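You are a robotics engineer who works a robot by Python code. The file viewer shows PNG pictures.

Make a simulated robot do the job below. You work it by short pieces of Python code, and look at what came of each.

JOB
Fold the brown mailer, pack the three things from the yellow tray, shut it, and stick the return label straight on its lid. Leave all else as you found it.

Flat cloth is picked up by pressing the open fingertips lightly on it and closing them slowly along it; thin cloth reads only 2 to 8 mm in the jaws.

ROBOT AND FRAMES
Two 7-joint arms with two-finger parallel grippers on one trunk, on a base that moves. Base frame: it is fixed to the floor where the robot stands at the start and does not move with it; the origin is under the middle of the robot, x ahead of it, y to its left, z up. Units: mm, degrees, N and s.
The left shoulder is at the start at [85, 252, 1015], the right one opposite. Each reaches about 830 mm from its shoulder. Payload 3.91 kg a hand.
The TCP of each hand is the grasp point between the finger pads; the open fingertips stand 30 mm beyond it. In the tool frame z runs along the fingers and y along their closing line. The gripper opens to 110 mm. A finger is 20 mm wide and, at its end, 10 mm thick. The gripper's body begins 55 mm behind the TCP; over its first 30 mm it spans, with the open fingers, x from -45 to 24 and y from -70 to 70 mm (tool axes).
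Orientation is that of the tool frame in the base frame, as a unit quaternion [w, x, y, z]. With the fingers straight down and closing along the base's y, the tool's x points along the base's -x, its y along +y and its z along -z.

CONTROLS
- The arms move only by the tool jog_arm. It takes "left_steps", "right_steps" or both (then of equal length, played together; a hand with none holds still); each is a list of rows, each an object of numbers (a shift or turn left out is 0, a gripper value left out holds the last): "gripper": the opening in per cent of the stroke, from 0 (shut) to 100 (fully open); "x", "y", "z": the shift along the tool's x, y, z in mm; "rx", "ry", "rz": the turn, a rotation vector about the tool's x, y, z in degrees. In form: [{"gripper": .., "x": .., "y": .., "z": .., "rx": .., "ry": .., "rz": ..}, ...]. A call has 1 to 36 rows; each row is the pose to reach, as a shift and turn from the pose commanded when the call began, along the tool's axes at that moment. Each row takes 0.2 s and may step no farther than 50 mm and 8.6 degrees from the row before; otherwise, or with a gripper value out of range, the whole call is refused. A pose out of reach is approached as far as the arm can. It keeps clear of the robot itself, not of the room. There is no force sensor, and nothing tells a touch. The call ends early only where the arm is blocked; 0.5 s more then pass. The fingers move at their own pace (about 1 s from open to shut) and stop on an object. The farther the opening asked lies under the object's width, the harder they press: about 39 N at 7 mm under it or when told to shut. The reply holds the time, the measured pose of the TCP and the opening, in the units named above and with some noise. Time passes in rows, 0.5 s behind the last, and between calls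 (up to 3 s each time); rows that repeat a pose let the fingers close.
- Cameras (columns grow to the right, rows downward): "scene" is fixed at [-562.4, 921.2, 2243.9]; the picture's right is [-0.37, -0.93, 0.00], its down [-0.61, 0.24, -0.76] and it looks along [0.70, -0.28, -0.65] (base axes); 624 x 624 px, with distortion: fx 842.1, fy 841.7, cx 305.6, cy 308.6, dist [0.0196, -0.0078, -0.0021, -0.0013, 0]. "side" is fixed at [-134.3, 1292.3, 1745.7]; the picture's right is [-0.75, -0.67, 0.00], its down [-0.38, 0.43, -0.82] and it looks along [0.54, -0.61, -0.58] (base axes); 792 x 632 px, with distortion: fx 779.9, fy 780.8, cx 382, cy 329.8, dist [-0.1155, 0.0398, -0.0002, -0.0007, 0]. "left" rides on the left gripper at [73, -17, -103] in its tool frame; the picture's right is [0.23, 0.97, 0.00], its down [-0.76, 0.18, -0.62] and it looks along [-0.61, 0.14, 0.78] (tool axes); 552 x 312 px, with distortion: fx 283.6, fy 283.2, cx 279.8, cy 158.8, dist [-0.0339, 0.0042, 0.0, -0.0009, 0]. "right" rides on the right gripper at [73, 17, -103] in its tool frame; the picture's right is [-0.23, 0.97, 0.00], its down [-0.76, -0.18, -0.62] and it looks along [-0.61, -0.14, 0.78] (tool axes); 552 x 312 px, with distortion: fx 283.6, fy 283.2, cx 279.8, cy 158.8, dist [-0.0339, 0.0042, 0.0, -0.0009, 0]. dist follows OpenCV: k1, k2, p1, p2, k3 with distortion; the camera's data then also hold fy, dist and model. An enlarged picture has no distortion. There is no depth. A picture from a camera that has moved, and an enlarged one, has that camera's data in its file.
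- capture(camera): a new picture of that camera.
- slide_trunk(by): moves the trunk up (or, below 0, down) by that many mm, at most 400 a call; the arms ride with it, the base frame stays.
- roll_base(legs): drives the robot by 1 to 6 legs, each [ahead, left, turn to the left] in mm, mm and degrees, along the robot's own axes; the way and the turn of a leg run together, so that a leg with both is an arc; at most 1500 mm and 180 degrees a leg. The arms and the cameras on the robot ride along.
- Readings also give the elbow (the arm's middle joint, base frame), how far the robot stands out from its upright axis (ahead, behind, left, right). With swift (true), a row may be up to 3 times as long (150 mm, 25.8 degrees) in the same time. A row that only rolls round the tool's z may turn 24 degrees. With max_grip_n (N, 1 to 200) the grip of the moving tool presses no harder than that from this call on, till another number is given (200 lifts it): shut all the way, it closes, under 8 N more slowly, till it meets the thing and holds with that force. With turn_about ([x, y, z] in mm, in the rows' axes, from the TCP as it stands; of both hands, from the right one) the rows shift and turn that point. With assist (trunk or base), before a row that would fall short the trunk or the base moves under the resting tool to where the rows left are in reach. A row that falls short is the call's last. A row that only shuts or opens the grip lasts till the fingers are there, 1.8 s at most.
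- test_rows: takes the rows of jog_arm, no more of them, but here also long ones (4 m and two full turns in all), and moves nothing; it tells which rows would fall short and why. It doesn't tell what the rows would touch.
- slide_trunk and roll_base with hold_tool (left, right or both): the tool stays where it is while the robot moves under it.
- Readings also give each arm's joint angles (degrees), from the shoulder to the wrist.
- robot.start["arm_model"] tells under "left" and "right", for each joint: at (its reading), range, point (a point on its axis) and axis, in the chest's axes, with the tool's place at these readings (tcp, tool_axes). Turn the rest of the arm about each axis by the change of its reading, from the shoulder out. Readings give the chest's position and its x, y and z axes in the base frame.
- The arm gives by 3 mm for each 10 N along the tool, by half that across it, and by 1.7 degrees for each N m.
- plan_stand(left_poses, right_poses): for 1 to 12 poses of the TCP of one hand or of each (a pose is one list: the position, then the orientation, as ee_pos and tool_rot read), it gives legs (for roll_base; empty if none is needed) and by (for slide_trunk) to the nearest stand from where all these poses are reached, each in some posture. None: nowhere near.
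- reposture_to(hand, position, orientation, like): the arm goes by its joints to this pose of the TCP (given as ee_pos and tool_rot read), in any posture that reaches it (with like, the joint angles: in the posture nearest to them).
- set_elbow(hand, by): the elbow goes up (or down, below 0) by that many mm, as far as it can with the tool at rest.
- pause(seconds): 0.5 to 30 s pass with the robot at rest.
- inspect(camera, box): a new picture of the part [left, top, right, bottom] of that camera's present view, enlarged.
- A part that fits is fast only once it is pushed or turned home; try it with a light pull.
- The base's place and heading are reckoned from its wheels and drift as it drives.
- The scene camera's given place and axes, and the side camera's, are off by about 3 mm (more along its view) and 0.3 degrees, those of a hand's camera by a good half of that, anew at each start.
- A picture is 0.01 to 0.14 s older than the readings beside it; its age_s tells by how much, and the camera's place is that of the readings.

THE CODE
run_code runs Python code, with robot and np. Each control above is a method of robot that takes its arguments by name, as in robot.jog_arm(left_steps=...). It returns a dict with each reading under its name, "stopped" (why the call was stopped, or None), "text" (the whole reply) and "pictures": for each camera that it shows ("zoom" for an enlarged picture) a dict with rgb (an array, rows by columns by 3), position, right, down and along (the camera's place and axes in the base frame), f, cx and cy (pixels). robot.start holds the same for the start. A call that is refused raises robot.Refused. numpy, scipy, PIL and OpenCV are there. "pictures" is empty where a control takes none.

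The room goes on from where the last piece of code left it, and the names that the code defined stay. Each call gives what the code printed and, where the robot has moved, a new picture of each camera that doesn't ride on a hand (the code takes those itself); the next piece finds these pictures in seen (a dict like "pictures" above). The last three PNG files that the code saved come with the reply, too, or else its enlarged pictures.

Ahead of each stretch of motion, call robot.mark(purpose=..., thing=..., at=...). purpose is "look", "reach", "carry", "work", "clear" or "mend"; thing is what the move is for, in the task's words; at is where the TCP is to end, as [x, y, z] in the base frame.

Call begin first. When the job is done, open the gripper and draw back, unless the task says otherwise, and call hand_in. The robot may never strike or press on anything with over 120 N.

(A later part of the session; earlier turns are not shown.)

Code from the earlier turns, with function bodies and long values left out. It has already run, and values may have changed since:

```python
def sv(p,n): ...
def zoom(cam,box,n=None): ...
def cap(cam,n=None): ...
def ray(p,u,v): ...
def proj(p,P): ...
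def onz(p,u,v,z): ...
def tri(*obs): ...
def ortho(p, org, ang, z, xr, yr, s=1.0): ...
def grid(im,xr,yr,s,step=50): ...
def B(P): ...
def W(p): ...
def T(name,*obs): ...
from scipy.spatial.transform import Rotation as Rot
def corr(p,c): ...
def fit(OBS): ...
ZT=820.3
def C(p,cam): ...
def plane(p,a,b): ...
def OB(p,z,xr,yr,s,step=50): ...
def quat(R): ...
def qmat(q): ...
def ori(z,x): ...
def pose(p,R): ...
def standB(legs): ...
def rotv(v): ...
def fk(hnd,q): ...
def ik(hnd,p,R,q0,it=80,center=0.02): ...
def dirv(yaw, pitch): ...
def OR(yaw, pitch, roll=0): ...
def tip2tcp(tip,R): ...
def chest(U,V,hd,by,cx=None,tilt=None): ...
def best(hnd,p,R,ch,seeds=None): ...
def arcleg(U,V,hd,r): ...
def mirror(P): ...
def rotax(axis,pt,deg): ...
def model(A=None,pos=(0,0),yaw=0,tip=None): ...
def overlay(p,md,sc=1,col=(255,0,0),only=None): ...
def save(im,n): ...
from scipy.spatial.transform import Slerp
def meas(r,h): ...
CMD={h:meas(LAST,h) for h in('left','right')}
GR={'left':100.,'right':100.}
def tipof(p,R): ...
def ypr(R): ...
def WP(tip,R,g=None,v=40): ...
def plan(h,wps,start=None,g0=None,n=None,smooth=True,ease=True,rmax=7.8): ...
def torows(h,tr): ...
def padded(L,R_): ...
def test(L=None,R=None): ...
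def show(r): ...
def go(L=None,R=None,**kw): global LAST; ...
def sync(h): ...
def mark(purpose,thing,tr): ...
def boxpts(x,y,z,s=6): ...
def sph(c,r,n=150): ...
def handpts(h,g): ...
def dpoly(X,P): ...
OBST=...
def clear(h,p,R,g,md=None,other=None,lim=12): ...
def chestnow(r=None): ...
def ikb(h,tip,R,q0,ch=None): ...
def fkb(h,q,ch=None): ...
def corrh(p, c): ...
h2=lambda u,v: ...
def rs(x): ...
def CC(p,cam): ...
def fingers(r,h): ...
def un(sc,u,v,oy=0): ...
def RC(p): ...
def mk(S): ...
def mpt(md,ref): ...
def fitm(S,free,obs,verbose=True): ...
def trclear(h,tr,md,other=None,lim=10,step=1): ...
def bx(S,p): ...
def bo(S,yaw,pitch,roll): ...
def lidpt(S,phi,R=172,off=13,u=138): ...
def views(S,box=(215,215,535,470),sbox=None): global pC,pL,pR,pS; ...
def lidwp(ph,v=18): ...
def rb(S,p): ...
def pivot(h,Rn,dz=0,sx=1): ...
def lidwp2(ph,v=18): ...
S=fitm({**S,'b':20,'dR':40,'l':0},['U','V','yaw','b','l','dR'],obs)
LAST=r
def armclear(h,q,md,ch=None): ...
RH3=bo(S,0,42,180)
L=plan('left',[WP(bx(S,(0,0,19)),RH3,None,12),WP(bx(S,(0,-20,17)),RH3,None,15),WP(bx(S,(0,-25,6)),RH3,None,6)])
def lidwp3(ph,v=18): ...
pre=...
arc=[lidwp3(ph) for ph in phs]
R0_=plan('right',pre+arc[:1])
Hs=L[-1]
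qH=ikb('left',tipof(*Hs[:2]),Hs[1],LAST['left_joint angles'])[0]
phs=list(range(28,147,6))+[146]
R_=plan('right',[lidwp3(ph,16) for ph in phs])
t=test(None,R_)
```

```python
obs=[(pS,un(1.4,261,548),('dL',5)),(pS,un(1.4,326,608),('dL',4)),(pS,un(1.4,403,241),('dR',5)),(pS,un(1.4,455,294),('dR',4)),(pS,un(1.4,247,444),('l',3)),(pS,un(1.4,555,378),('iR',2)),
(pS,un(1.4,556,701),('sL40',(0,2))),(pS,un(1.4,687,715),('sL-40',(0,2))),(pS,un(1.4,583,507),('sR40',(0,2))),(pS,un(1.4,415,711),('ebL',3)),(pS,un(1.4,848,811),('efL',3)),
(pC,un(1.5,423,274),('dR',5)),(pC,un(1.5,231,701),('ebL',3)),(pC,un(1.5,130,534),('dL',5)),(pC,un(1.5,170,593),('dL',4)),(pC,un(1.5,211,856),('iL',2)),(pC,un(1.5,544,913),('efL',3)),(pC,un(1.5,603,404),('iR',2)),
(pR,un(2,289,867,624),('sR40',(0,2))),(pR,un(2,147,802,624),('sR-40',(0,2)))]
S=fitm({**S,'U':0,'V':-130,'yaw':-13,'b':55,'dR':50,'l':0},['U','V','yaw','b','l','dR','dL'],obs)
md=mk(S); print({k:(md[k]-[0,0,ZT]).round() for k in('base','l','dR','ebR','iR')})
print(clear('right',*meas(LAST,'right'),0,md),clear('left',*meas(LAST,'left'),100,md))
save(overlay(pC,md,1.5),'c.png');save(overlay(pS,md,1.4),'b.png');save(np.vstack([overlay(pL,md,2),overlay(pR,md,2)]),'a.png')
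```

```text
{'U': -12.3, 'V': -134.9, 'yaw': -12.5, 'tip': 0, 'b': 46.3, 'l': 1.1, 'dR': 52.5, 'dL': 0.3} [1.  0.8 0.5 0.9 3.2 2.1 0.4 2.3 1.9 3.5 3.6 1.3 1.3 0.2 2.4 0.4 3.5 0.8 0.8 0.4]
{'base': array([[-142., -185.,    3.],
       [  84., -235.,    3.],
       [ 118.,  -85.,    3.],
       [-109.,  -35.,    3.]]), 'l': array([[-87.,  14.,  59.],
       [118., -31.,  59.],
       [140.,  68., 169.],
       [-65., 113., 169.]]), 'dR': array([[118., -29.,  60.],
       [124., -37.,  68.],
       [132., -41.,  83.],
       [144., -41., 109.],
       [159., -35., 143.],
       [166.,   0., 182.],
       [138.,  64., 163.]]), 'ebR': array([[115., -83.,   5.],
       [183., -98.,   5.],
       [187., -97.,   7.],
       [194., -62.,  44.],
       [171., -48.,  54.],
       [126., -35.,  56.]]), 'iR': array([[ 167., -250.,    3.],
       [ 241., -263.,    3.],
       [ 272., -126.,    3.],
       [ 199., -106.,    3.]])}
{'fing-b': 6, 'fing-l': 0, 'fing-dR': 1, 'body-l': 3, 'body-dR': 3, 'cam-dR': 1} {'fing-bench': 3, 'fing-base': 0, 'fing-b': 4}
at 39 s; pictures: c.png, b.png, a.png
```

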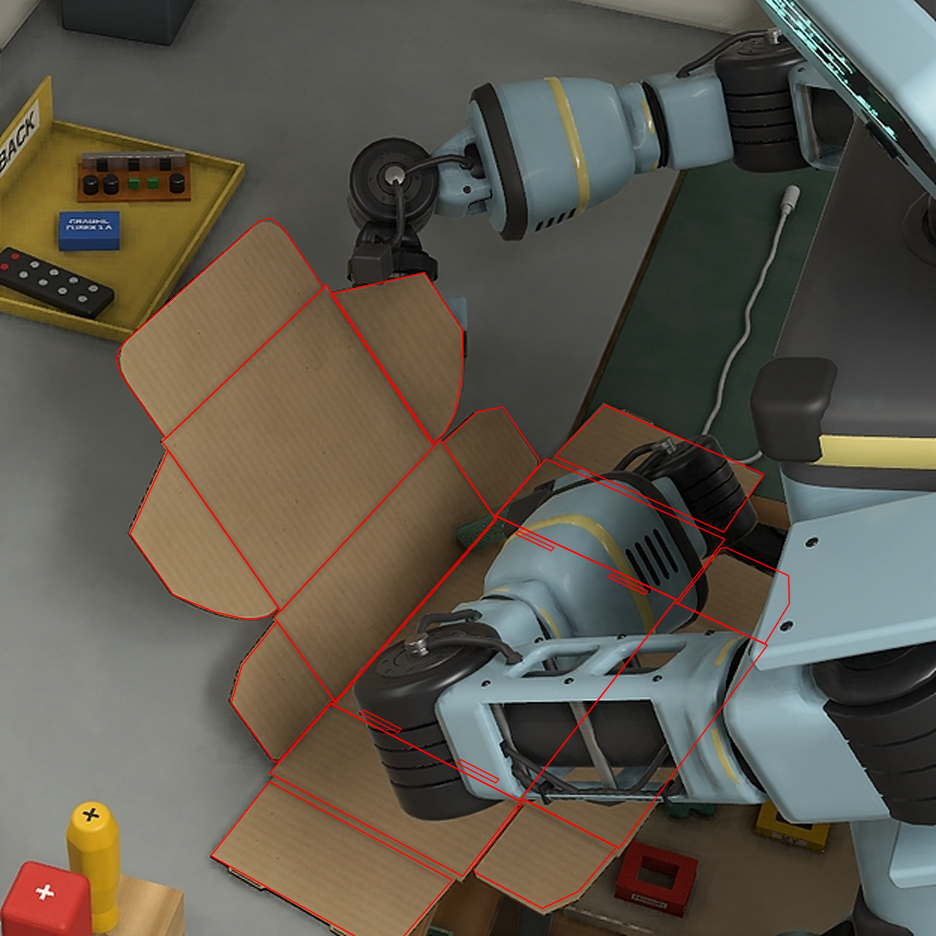

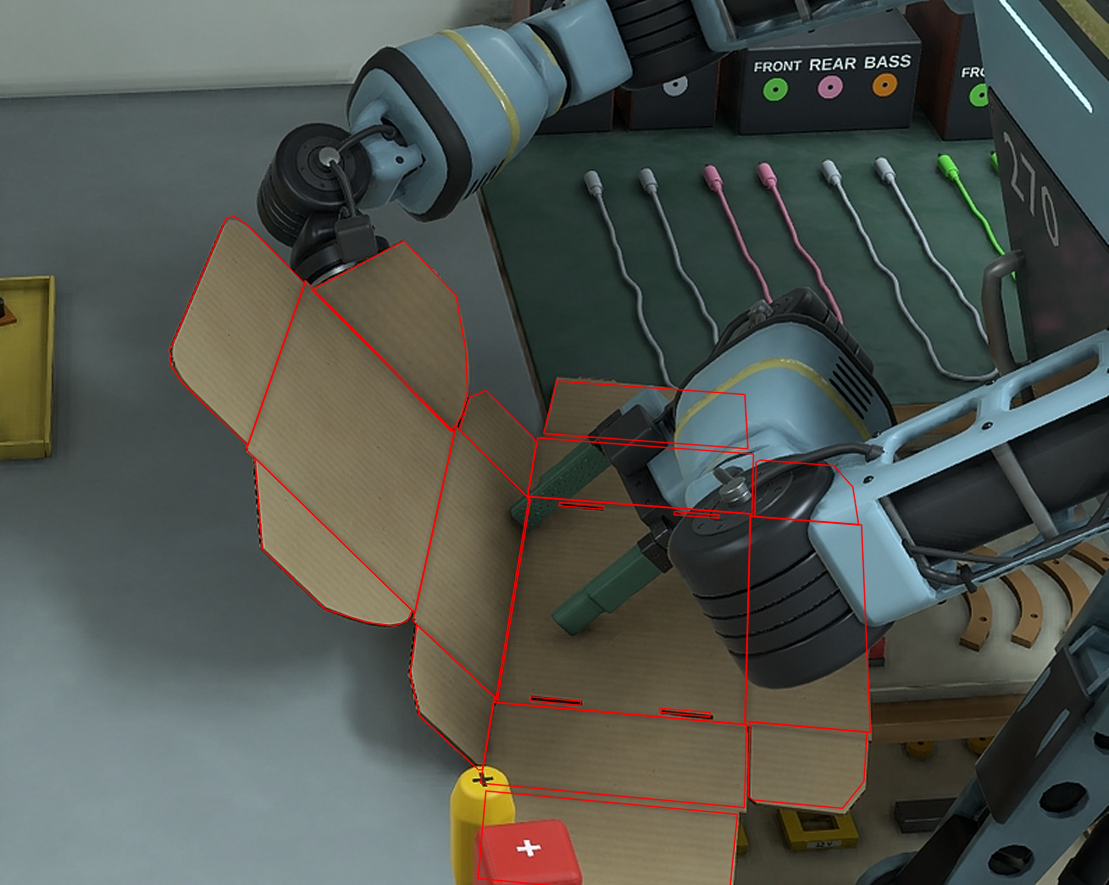

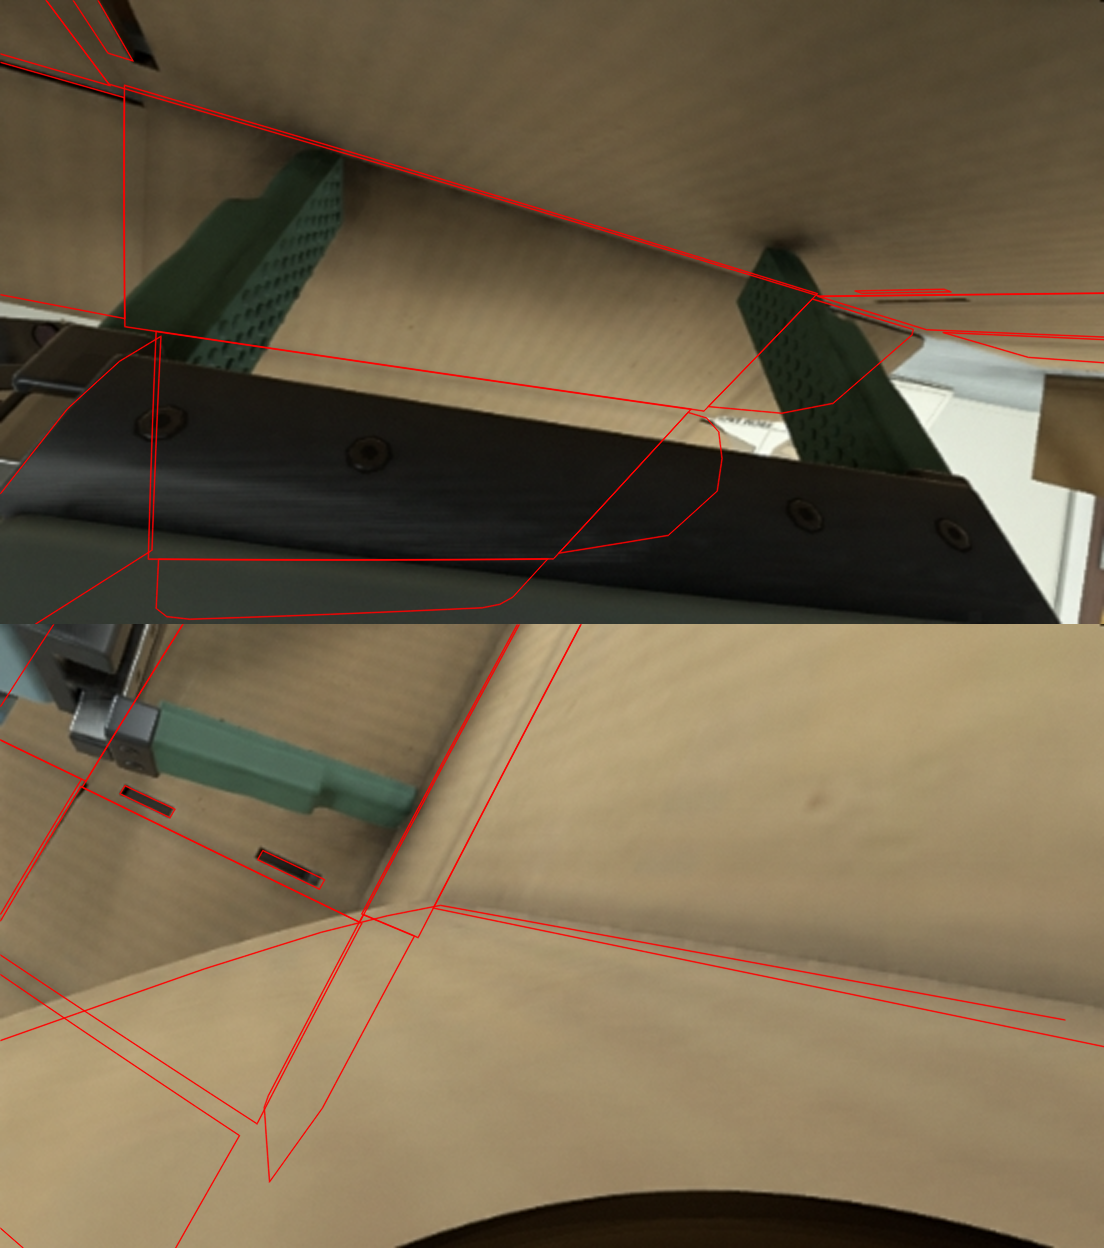

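```python
def MS(S):
    M=np.eye(4);M[:3,:3]=rotv(np.array([0,0,np.radians(S['yaw'])]));M[:3,3]=[S['U'],S['V'],0];return M
def lerpS(A,B_,t): return {**A,**{k:A[k]+(B_[k]-A[k])*t for k in('U','V','yaw')}}
def carry(p,R,A,B_):
    M=MS(B_)@np.linalg.inv(MS(A)); return M[:3,:3]@p+M[:3,3],M[:3,:3]@R
for h in CMD: CMD[h]=meas(LAST,h)
S1={**S,'U':15,'V':-70,'yaw':1}
pH,RHn=CMD['left']; pH=pH-[0,0,6.5]
ts=[0,0,.05,.15,.28,.42,.57,.72,.85,.95,1]
L=[(*carry(pH+[0,0,3*(i==0)],RHn,S,lerpS(S,S1,t)),100.) for i,t in enumerate(ts)]
def lidwp3(S,ph,v=18):
    k=[22,45,70,90,115,145,170]; f=lambda a:np.interp(ph,k,a)
    return WP(lidpt(S,ph,f([135,118,112,100,72,60,55]),f([15,14,13,13,13,13,13]),f([86,85,84,84,92,92,92])),bo(S,f([-85,-90,-94,-100,-108,-105,-100]),f([13,12,8,10,22,38,50]),0),0,v)
w=lidwp3(S,45); p0,R0=CMD['right']; sl=Slerp([0,1],Rot.from_matrix(np.array([R0,w[1]])))
R_=[]
for t in ts:
    Rr=sl(t).as_matrix(); tp=(p0+30*R0[:,2])*(1-t)+(w[0]+30*w[1][:,2])*t
    R_.append((*carry(tp-30*Rr[:,2],Rr,S,lerpS(S,S1,t)),0.))
trclear('right',R_,lambda i:mk(lerpS(S,S1,ts[i])),L,6)
t=test(L,R_)
```

```text
0 [ 89. -10.  44.] {'fing-b': 6, 'fing-l': 0, 'fing-dR': 1, 'body-l': 3, 'body-dR': 3, 'cam-dR': 1}
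1 [ 89. -10.  44.] {'fing-b': 6, 'fing-l': 0, 'fing-dR': 1, 'body-l': 3, 'body-dR': 3, 'cam-dR': 1}
2 [89. -4. 46.] {'fing-l': 0, 'fing-dR': 0, 'body-l': 5, 'body-dR': 6, 'cam-dR': 2}
3 [90.  7. 49.] {'fing-l': 0, 'fing-dR': 0, 'cam-dR': 1}
4 [92. 21. 53.] {'fing-l': 0, 'fing-dR': 1, 'cam-dR': 3}
5 [93. 37. 57.] {'fing-l': 1, 'fing-dR': 1}
6 [94. 53. 62.] {'fing-l': 1, 'fing-dR': 1}
7 [94. 70. 66.] {'fing-l': 1, 'fing-dR': 0}
8 [95. 84. 70.] {'fing-l': 1, 'fing-dR': 1}
9 [94. 95. 74.] {'fing-l': 0, 'fing-dR': 0}
10 [ 94. 100.  75.] {'fing-l': 0, 'fing-dR': 0}
every row is in reach
at 39 s; pictures: scene, side
```

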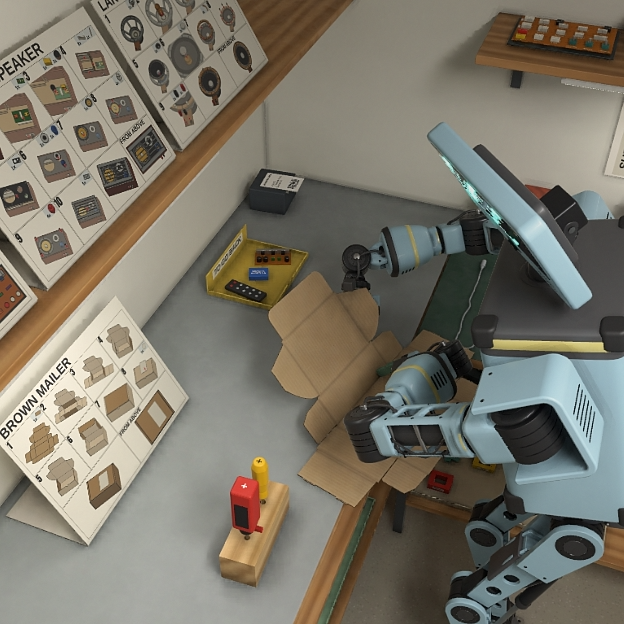

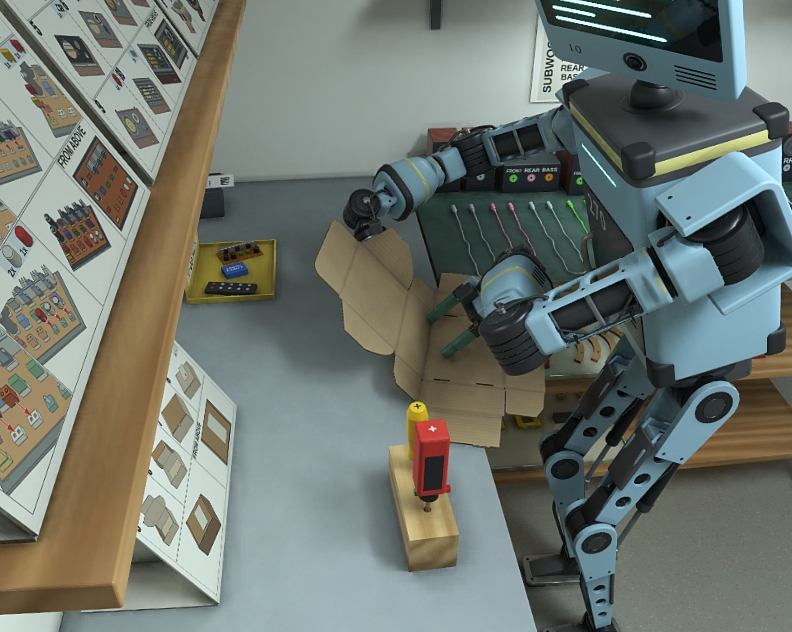

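```python
mark('mend','brown mailer',L)
r=go(L,R_)
S=S1; views(S,(280,150,560,440),(240,200,470,500))
```

```text
left tip [ 28.9 -14.9  11.1] ypr [-18.6  40.3 179.1] meas-cmd [ 2.2 -3.5  6. ] [ 1.1 -0.1 -0.4] open 109.6 q [  72.  -14. -100.   76.   12. -102.  112.] elb [-220. -177. 1032.]
right tip [95.4 98.9 75. ] ypr [-90.7  12.   -0.2] meas-cmd [ 1.1 -1.4  0. ] [ 0.2 -0.  -0.2] open 0.0 q [  64.   33.  -52.   49.  -44.   78. -103.] elb [ 338. -191. 1034.]
t 42.6 stopped None chest [ -69. -448. 1225.]
at 43 s; pictures: scene, side, a.png, b.png, c.png
```

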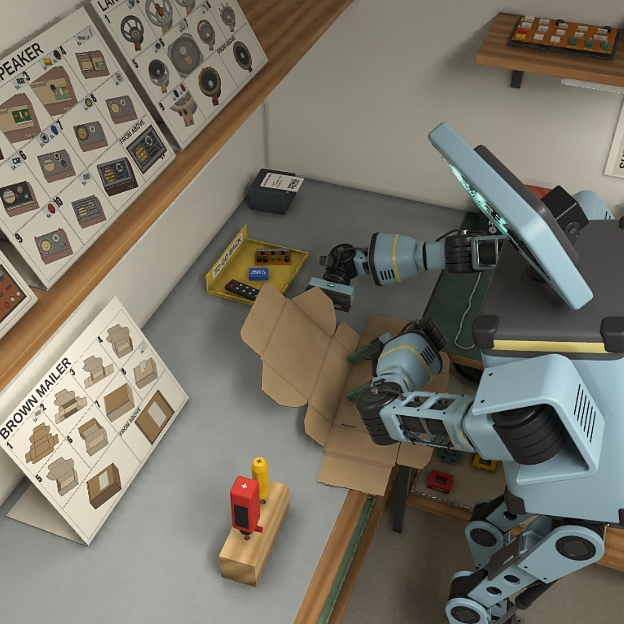

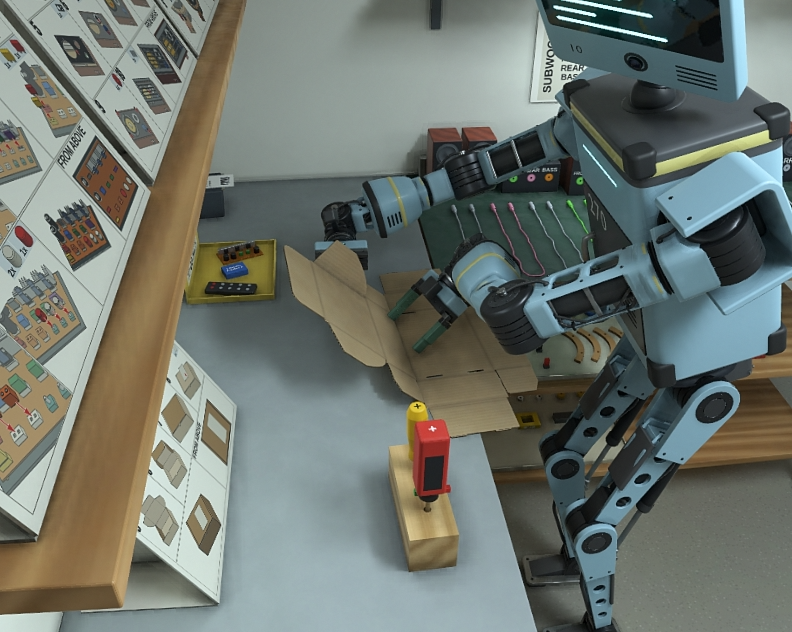

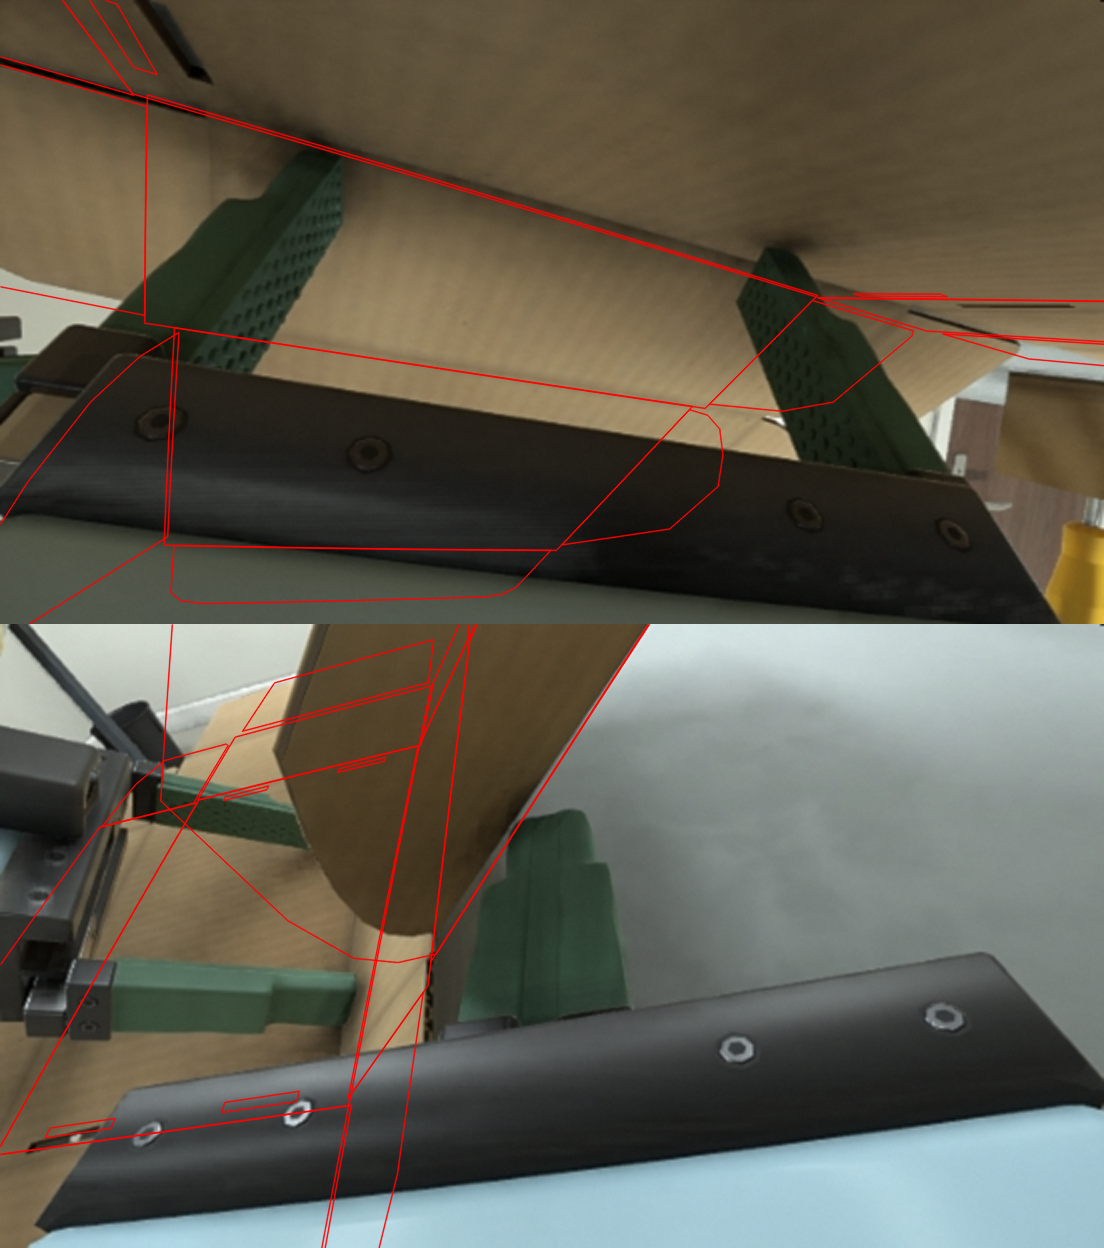

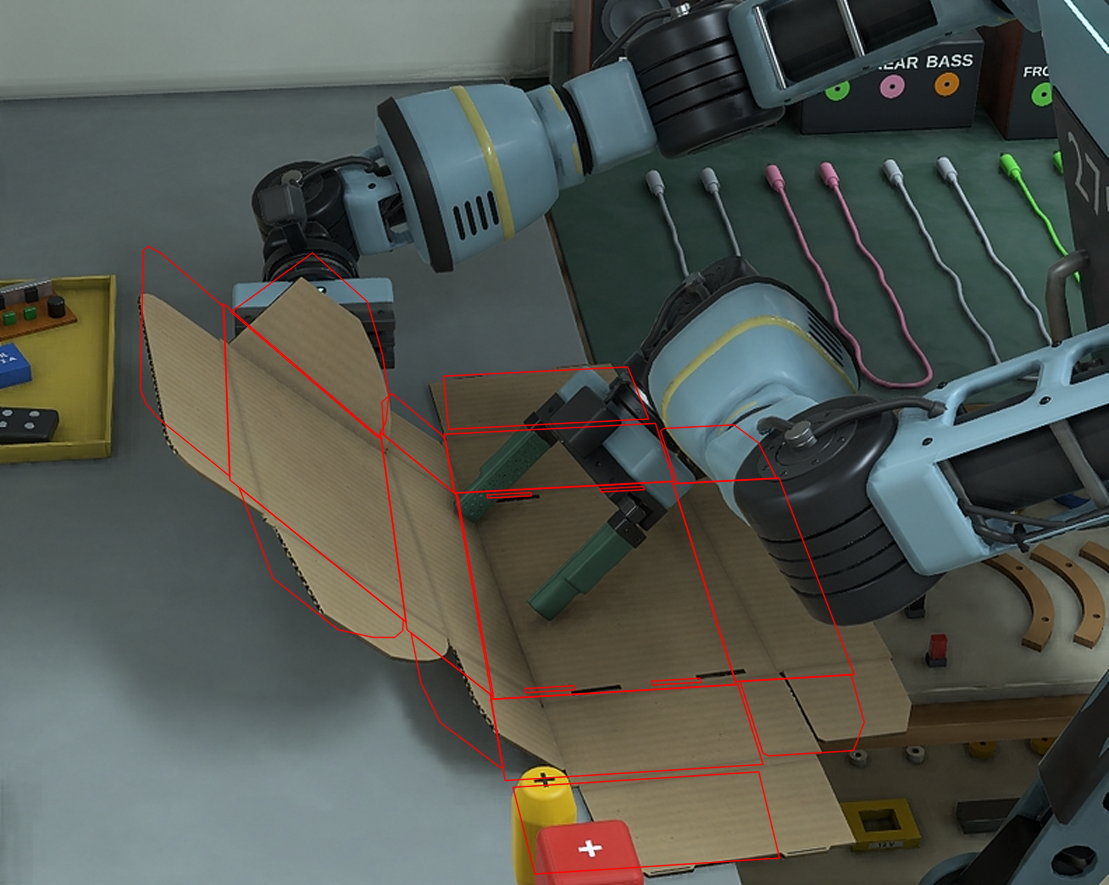

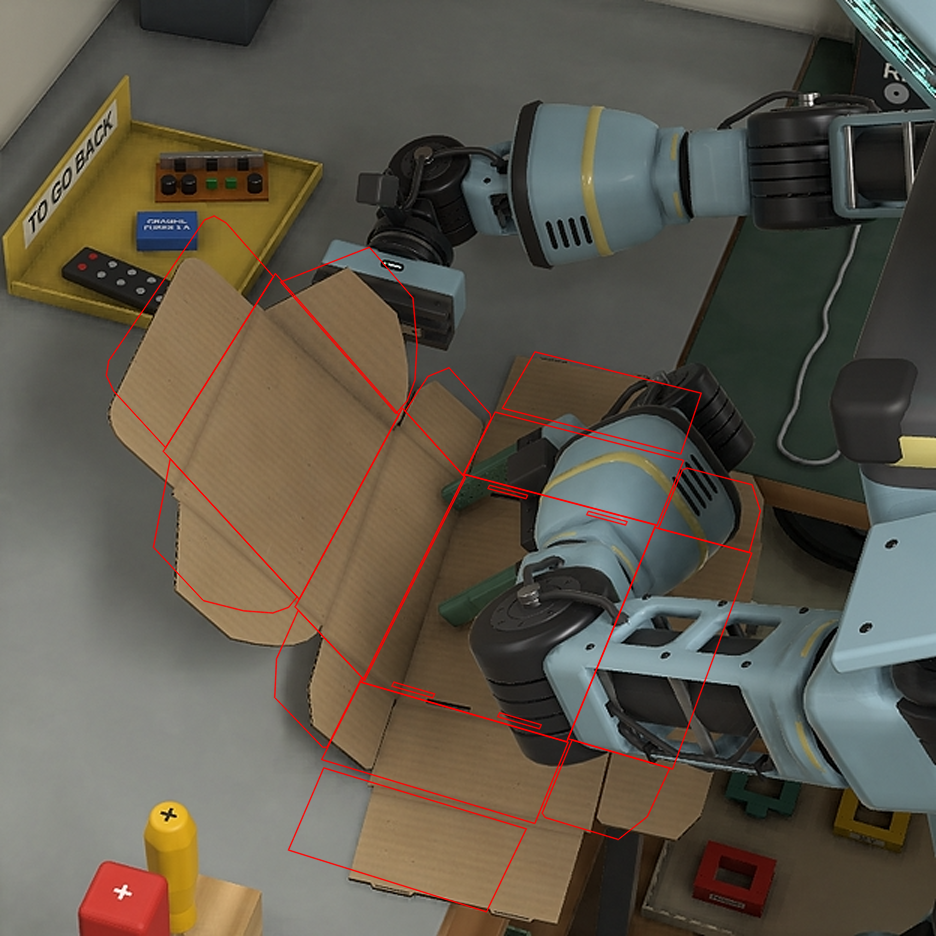

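```python
obs=[(pS,un(1.4,322,613),('dL',5)),(pS,un(1.4,390,657),('dL',4)),(pS,un(1.4,301,278),('dR',5)),(pS,un(1.4,360,321),('dR',4)),(pS,un(1.4,263,514),('l',3)),(pS,un(1.4,430,384),('iR',2)),
(pS,un(1.4,596,690),('sL40',(0,2))),(pS,un(1.4,721,674),('sL-40',(0,2))),(pS,un(1.4,517,498),('sR40',(0,2))),(pS,un(1.4,855,842),('iL',1)),(pS,un(1.4,907,731),('efL',3)),
(pC,un(1.5,346,268),('dR',5)),(pC,un(1.5,311,724),('ebL',3)),(pC,un(1.5,176,589),('dL',5)),(pC,un(1.5,231,638),('dL',4)),(pC,un(1.5,349,879),('iL',2)),(pC,un(1.5,559,919),('iL',1)),(pC,un(1.5,518,355),('iR',2)),(pC,un(1.5,449,705),('sL40',(0,2)))]
S=fitm({**S,'U':10,'V':-85,'yaw':8,'b':45,'dR':50,'l':0},['U','V','yaw','b','l','dR'],obs)
md=mk(S); print({k:(md[k]-[0,0,ZT]).round() for k in('base','iR','iL')})
print(clear('right',*meas(LAST,'right'),0,md),clear('left',*meas(LAST,'left'),100,md))
Mi=np.linalg.inv(MS(S))
for h in CMD: print(h,(Mi@np.append(tipof(*meas(LAST,h)),1)).round(1))
fz=zoom('side',[375,295,455,360],'a.png')
```

```text
{'U': 15.0, 'V': -87.2, 'yaw': 7.1, 'tip': 0, 'b': 40.8, 'l': 3.4, 'dR': 53.6, 'dL': 0.3} [0.3 0.2 0.1 0.6 2.4 1.1 0.3 1.  0.8 0.3 1.  1.7 2.1 0.3 0.3 1.5 2.6 0.3 0.4]
{'base': array([[ -91., -178.,    3.],
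       [ 140., -149.,    3.],
       [ 121.,    4.,    3.],
       [-110.,  -25.,    3.]]), 'iR': array([[ 223., -136.,    3.],
       [ 297., -123.,    3.],
       [ 280.,   17.,    3.],
       [ 204.,   11.,    3.]]), 'iL': array([[-174., -185.,    3.],
       [-250., -191.,    3.],
       [-267.,  -51.,    3.],
       [-193.,  -38.,    3.]])}
{'fing-l': 0, 'fing-dR': 0} {'fing-bench': 3, 'fing-base': 0, 'fing-b': 0}
left [22.7 70.  11.1  1. ]
right [102.8 174.7  75.    1. ]
at 43 s; pictures: a.png
```

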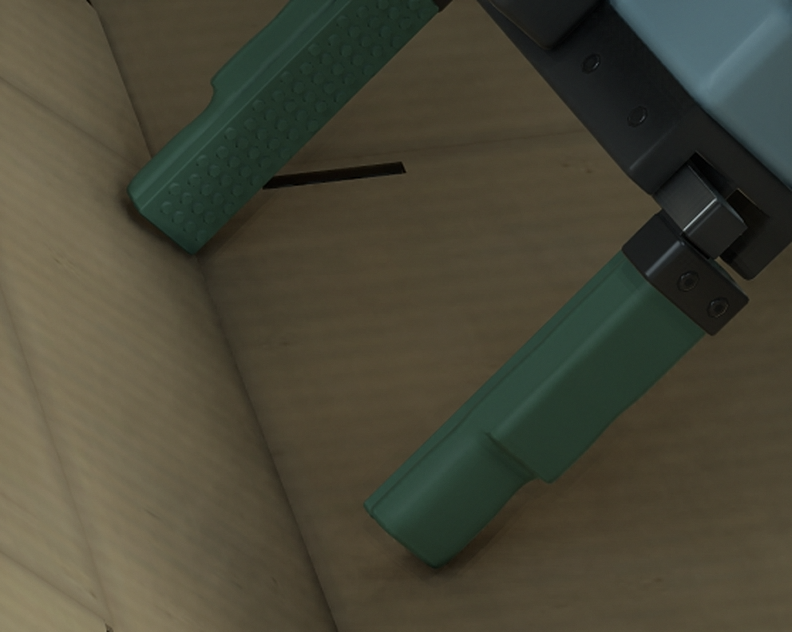

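```python
CMD['right']=meas(LAST,'right')
Rq=bo(S,-76,14,5)
R_=plan('right',[WP(lidpt(S,30,135,14,112),bo(S,-88,13,0),0,14),WP(lidpt(S,19,150,20,114),Rq,0,12)])
RH2=bo(S,0,60,180)
L=[(*CMD['left'],100.)]*3+plan('left',[WP(bx(S,(18,52,24)),bo(S,-16,47,180),100,12),WP(bx(S,(0,25,18)),RH2,100,15)])
t=test(L,R_); trclear('right',R_,mk({**S,'b':24}),None,6,2)
if 'every row' in t['text']:
    mark('mend','back wall of the brown mailer',R_)
    r=go(L,R_)
    views({**S,'b':25,'l':-1},(230,200,550,450))
```

```text
right hand would fall short: row 3, 4 (row 3: the arm is stretched; short by 6.0 mm and 1.0 degrees; another posture of the arm reaches the last pose; with assist the robot looks for a place from which the rows are in reach)
0 [ 96. 105.  72.] {'fing-l': 5, 'fing-dR': 0}
2 [ 98. 126.  56.] {'fing-l': 2, 'fing-dR': 0}
4 [ 98. 145.  37.] {}
at 43 s; pictures: scene, side
```

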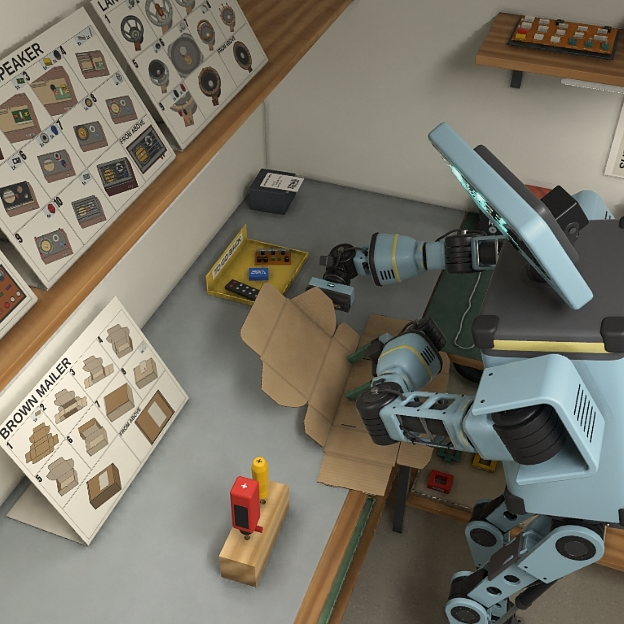

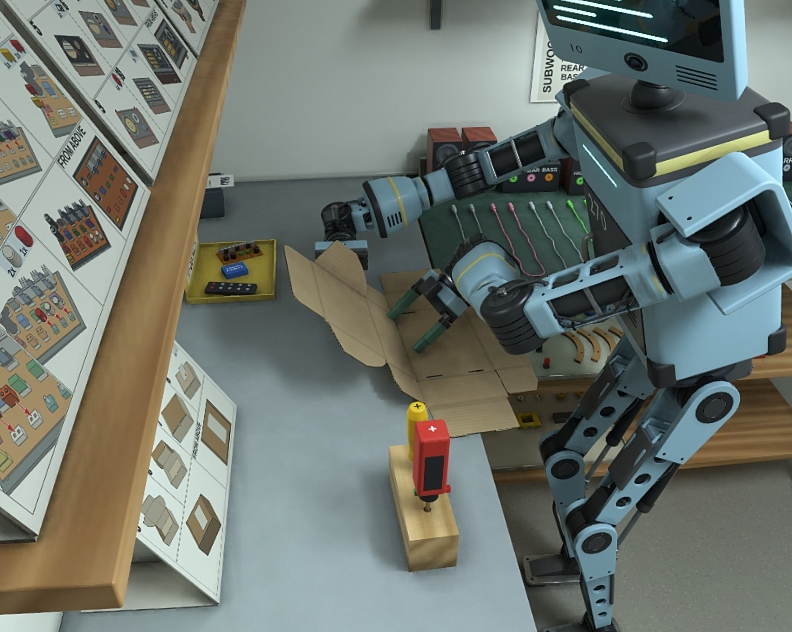

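```python
Rq=bo(S,-69,14,8)
R_=plan('right',[WP(lidpt(S,30,133,15,111),bo(S,-80,13,0),0,14),WP(lidpt(S,19,150,20,112),Rq,0,12)])
t=test(L,R_); trclear('right',R_,mk({**S,'b':24}),None,6,2)
if 'every row' in t['text']:
    mark('mend','back wall of the brown mailer',R_)
    r=go(L,R_)
    views({**S,'b':25,'l':-1},(230,200,550,450))
```

```text
every row is in reach
0 [ 96. 105.  71.] {'fing-l': 5, 'fing-dR': 0}
2 [ 97. 126.  53.] {'fing-l': 1, 'fing-dR': 0}
4 [ 96. 145.  36.] {}
left tip [ 10.7 -61.3  17.1] ypr [ -7.4  59.8 179.9] meas-cmd [-1.1  1.  -1. ] [ 0.2 -0.   0.4] open 110.0 q [ 72.  -3. -92.  96.  26. -99. 101.] elb [-284. -160. 1031.]
right tip [ 95.1 151.6  30.3] ypr [-76.1  14.1   8.1] meas-cmd [-0.2  2.3 -1.1] [-0.2 -0.  -0.1] open 0.0 q [ 62.  28. -50.  42. -44.  66. -96.] elb [ 316. -188. 1022.]
t 45.2 stopped None chest [ -69. -448. 1224.]
at 45 s; pictures: scene, side, a.png, b.png
```

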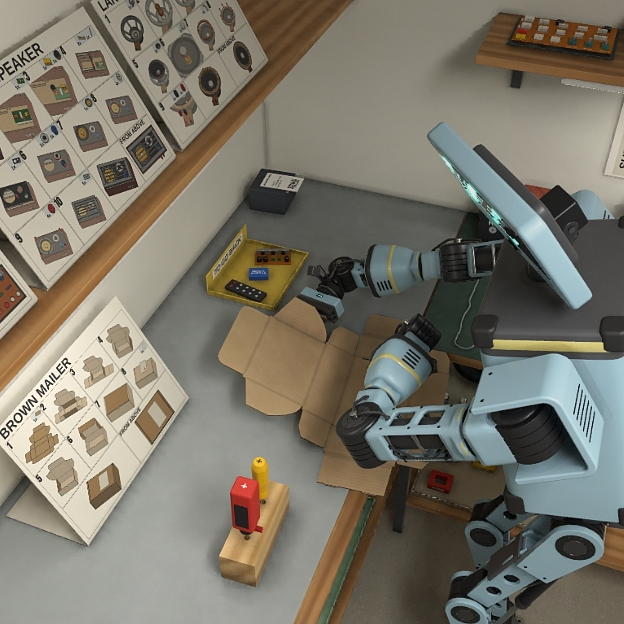

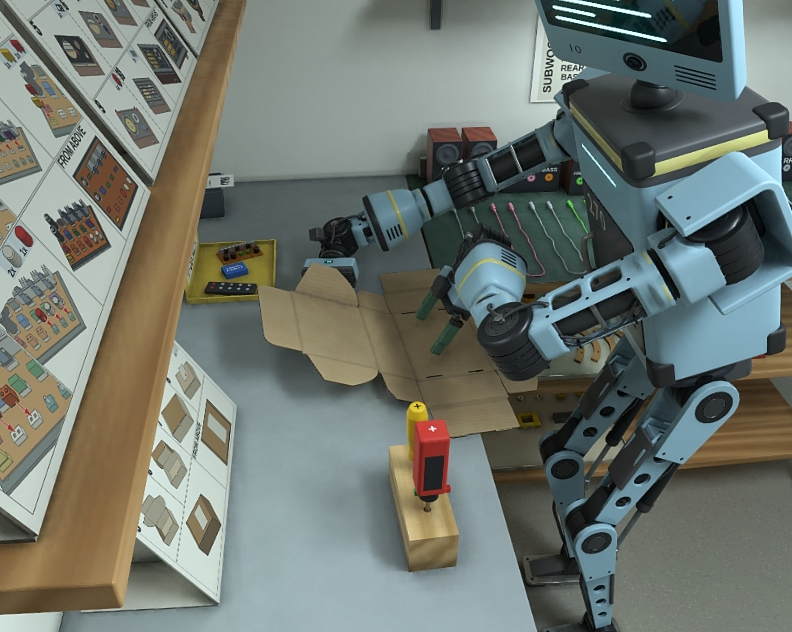

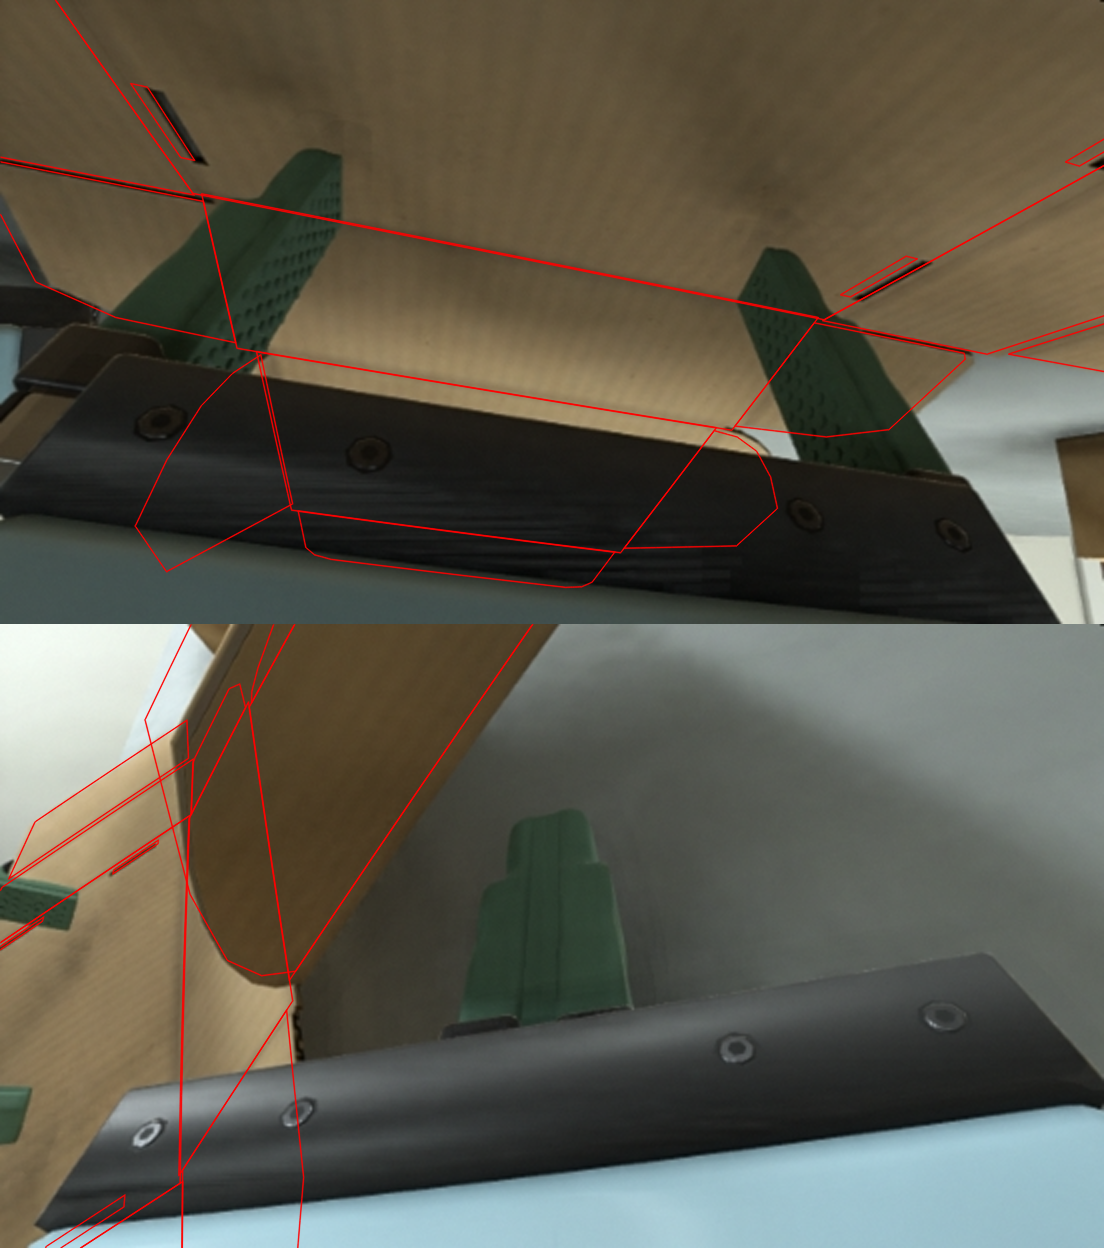

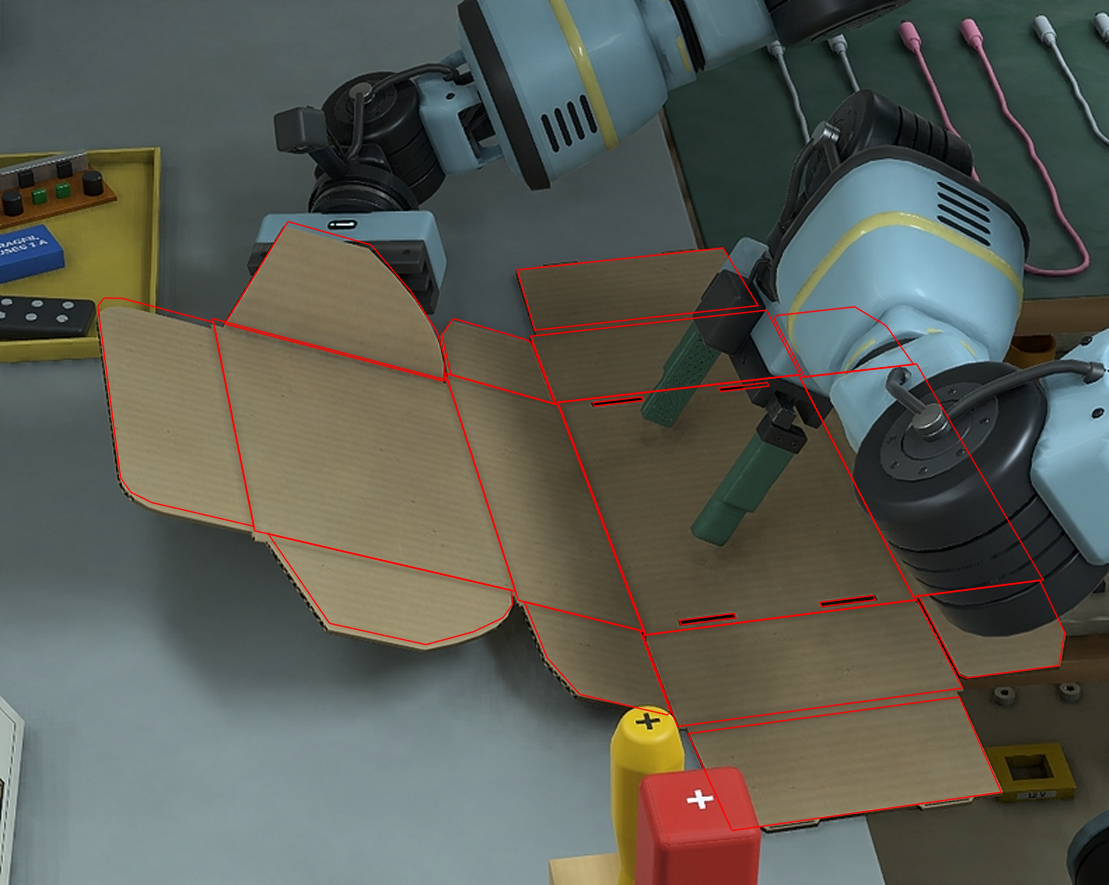

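```python
HOLD={'left':False,'right':False}
_go=go
def go(L=None,R=None,**kw):
    if L is None and HOLD['left']: L=[(*CMD['left'],GR['left'])]
    if R is None and HOLD['right']: R=[(*CMD['right'],GR['right'])]
    return _go(L,R,**kw)
S.update(b=24,l=-1,dR=55)
for h in CMD: CMD[h]=meas(LAST,h)
S1={**S,'U':15,'V':-60,'yaw':2}
RH2=bo(S,5,60,180)
L0=plan('left',[WP(bx(S,(0,0,12)),RH2,100,14),WP(bx(S,(0,-1,2.5)),RH2,100,6)])
ts=[.1,.3,.55,.8,.95,1]
L=L0+[(*carry(*L0[-1][:2],S,lerpS(S,S1,t)),100.) for t in ts]
wq=WP(lidpt(S1,23,138,20,84),bo(S1,-76,14,8),0,10)
R_=plan('right',[wq],n=len(L))
t=test(L,R_); trclear('right',R_,lambda i:mk(lerpS(S,S1,([0]*len(L0)+ts)[i])),None,6)
```

```text
every row is in reach
0 [ 95. 152.  31.] {'body-bench': 6}
1 [ 94. 152.  31.] {}
2 [ 93. 152.  32.] {}
3 [ 93. 152.  33.] {}
4 [ 92. 153.  33.] {}
5 [ 92. 153.  34.] {}
6 [ 91. 153.  35.] {}
7 [ 90. 153.  35.] {'fing-l': 5, 'fing-dR': 5}
8 [ 90. 153.  36.] {'fing-l': 1, 'fing-dR': 1}
9 [ 89. 154.  37.] {'fing-l': 0, 'fing-dR': 1}
10 [ 89. 154.  37.] {'fing-l': 0, 'fing-dR': 0}
at 45 s; pictures: scene, side
```

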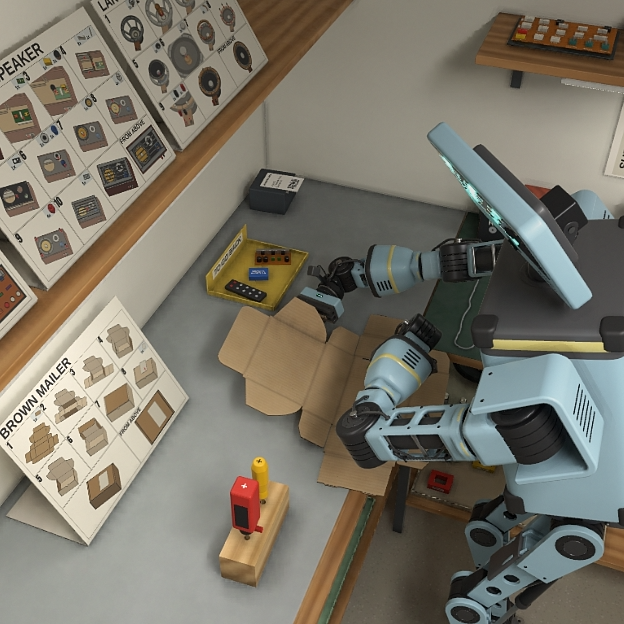

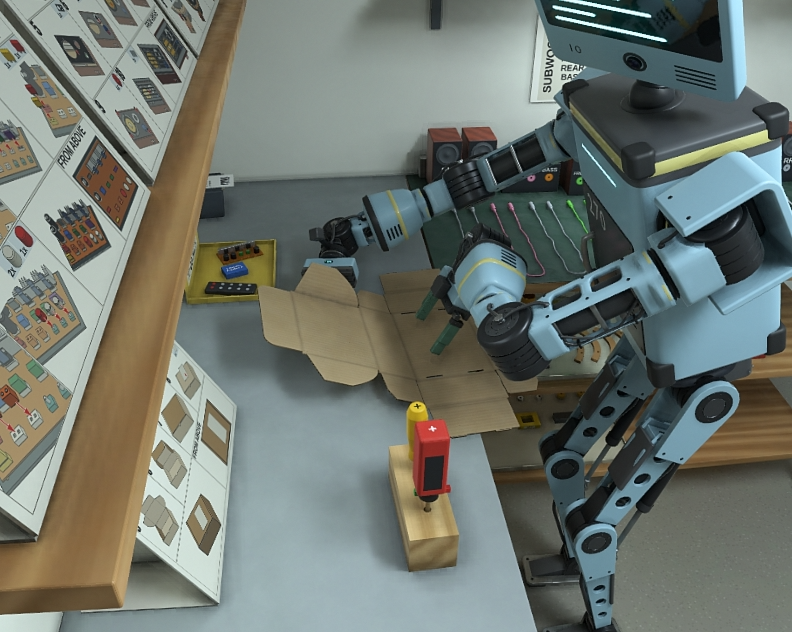

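```python
mark('mend','brown mailer',L)
r=go(L,R_); HOLD['left']=True
views(S1,(230,200,550,450))
```

```text
left tip [ 16.4 -63.7   6.6] ypr [  3.5  60.2 179.9] meas-cmd [ 1.2 -2.6  4.1] [-0.2 -0.1 -0.4] open 109.9 q [ 73.  -0. -95.  98.  27. -92.  94.] elb [-299. -157. 1032.]
right tip [ 86.5 152.1  36.2] ypr [-78.3  14.2   8.1] meas-cmd [-2.  -1.4 -0.7] [-0.1 -0.2  0.3] open 0.0 q [ 64.  27. -51.  39. -44.  68. -97.] elb [ 305. -176. 1028.]
t 47.8 stopped None chest [ -69. -448. 1224.]
at 48 s; pictures: scene, side, a.png, b.png
```

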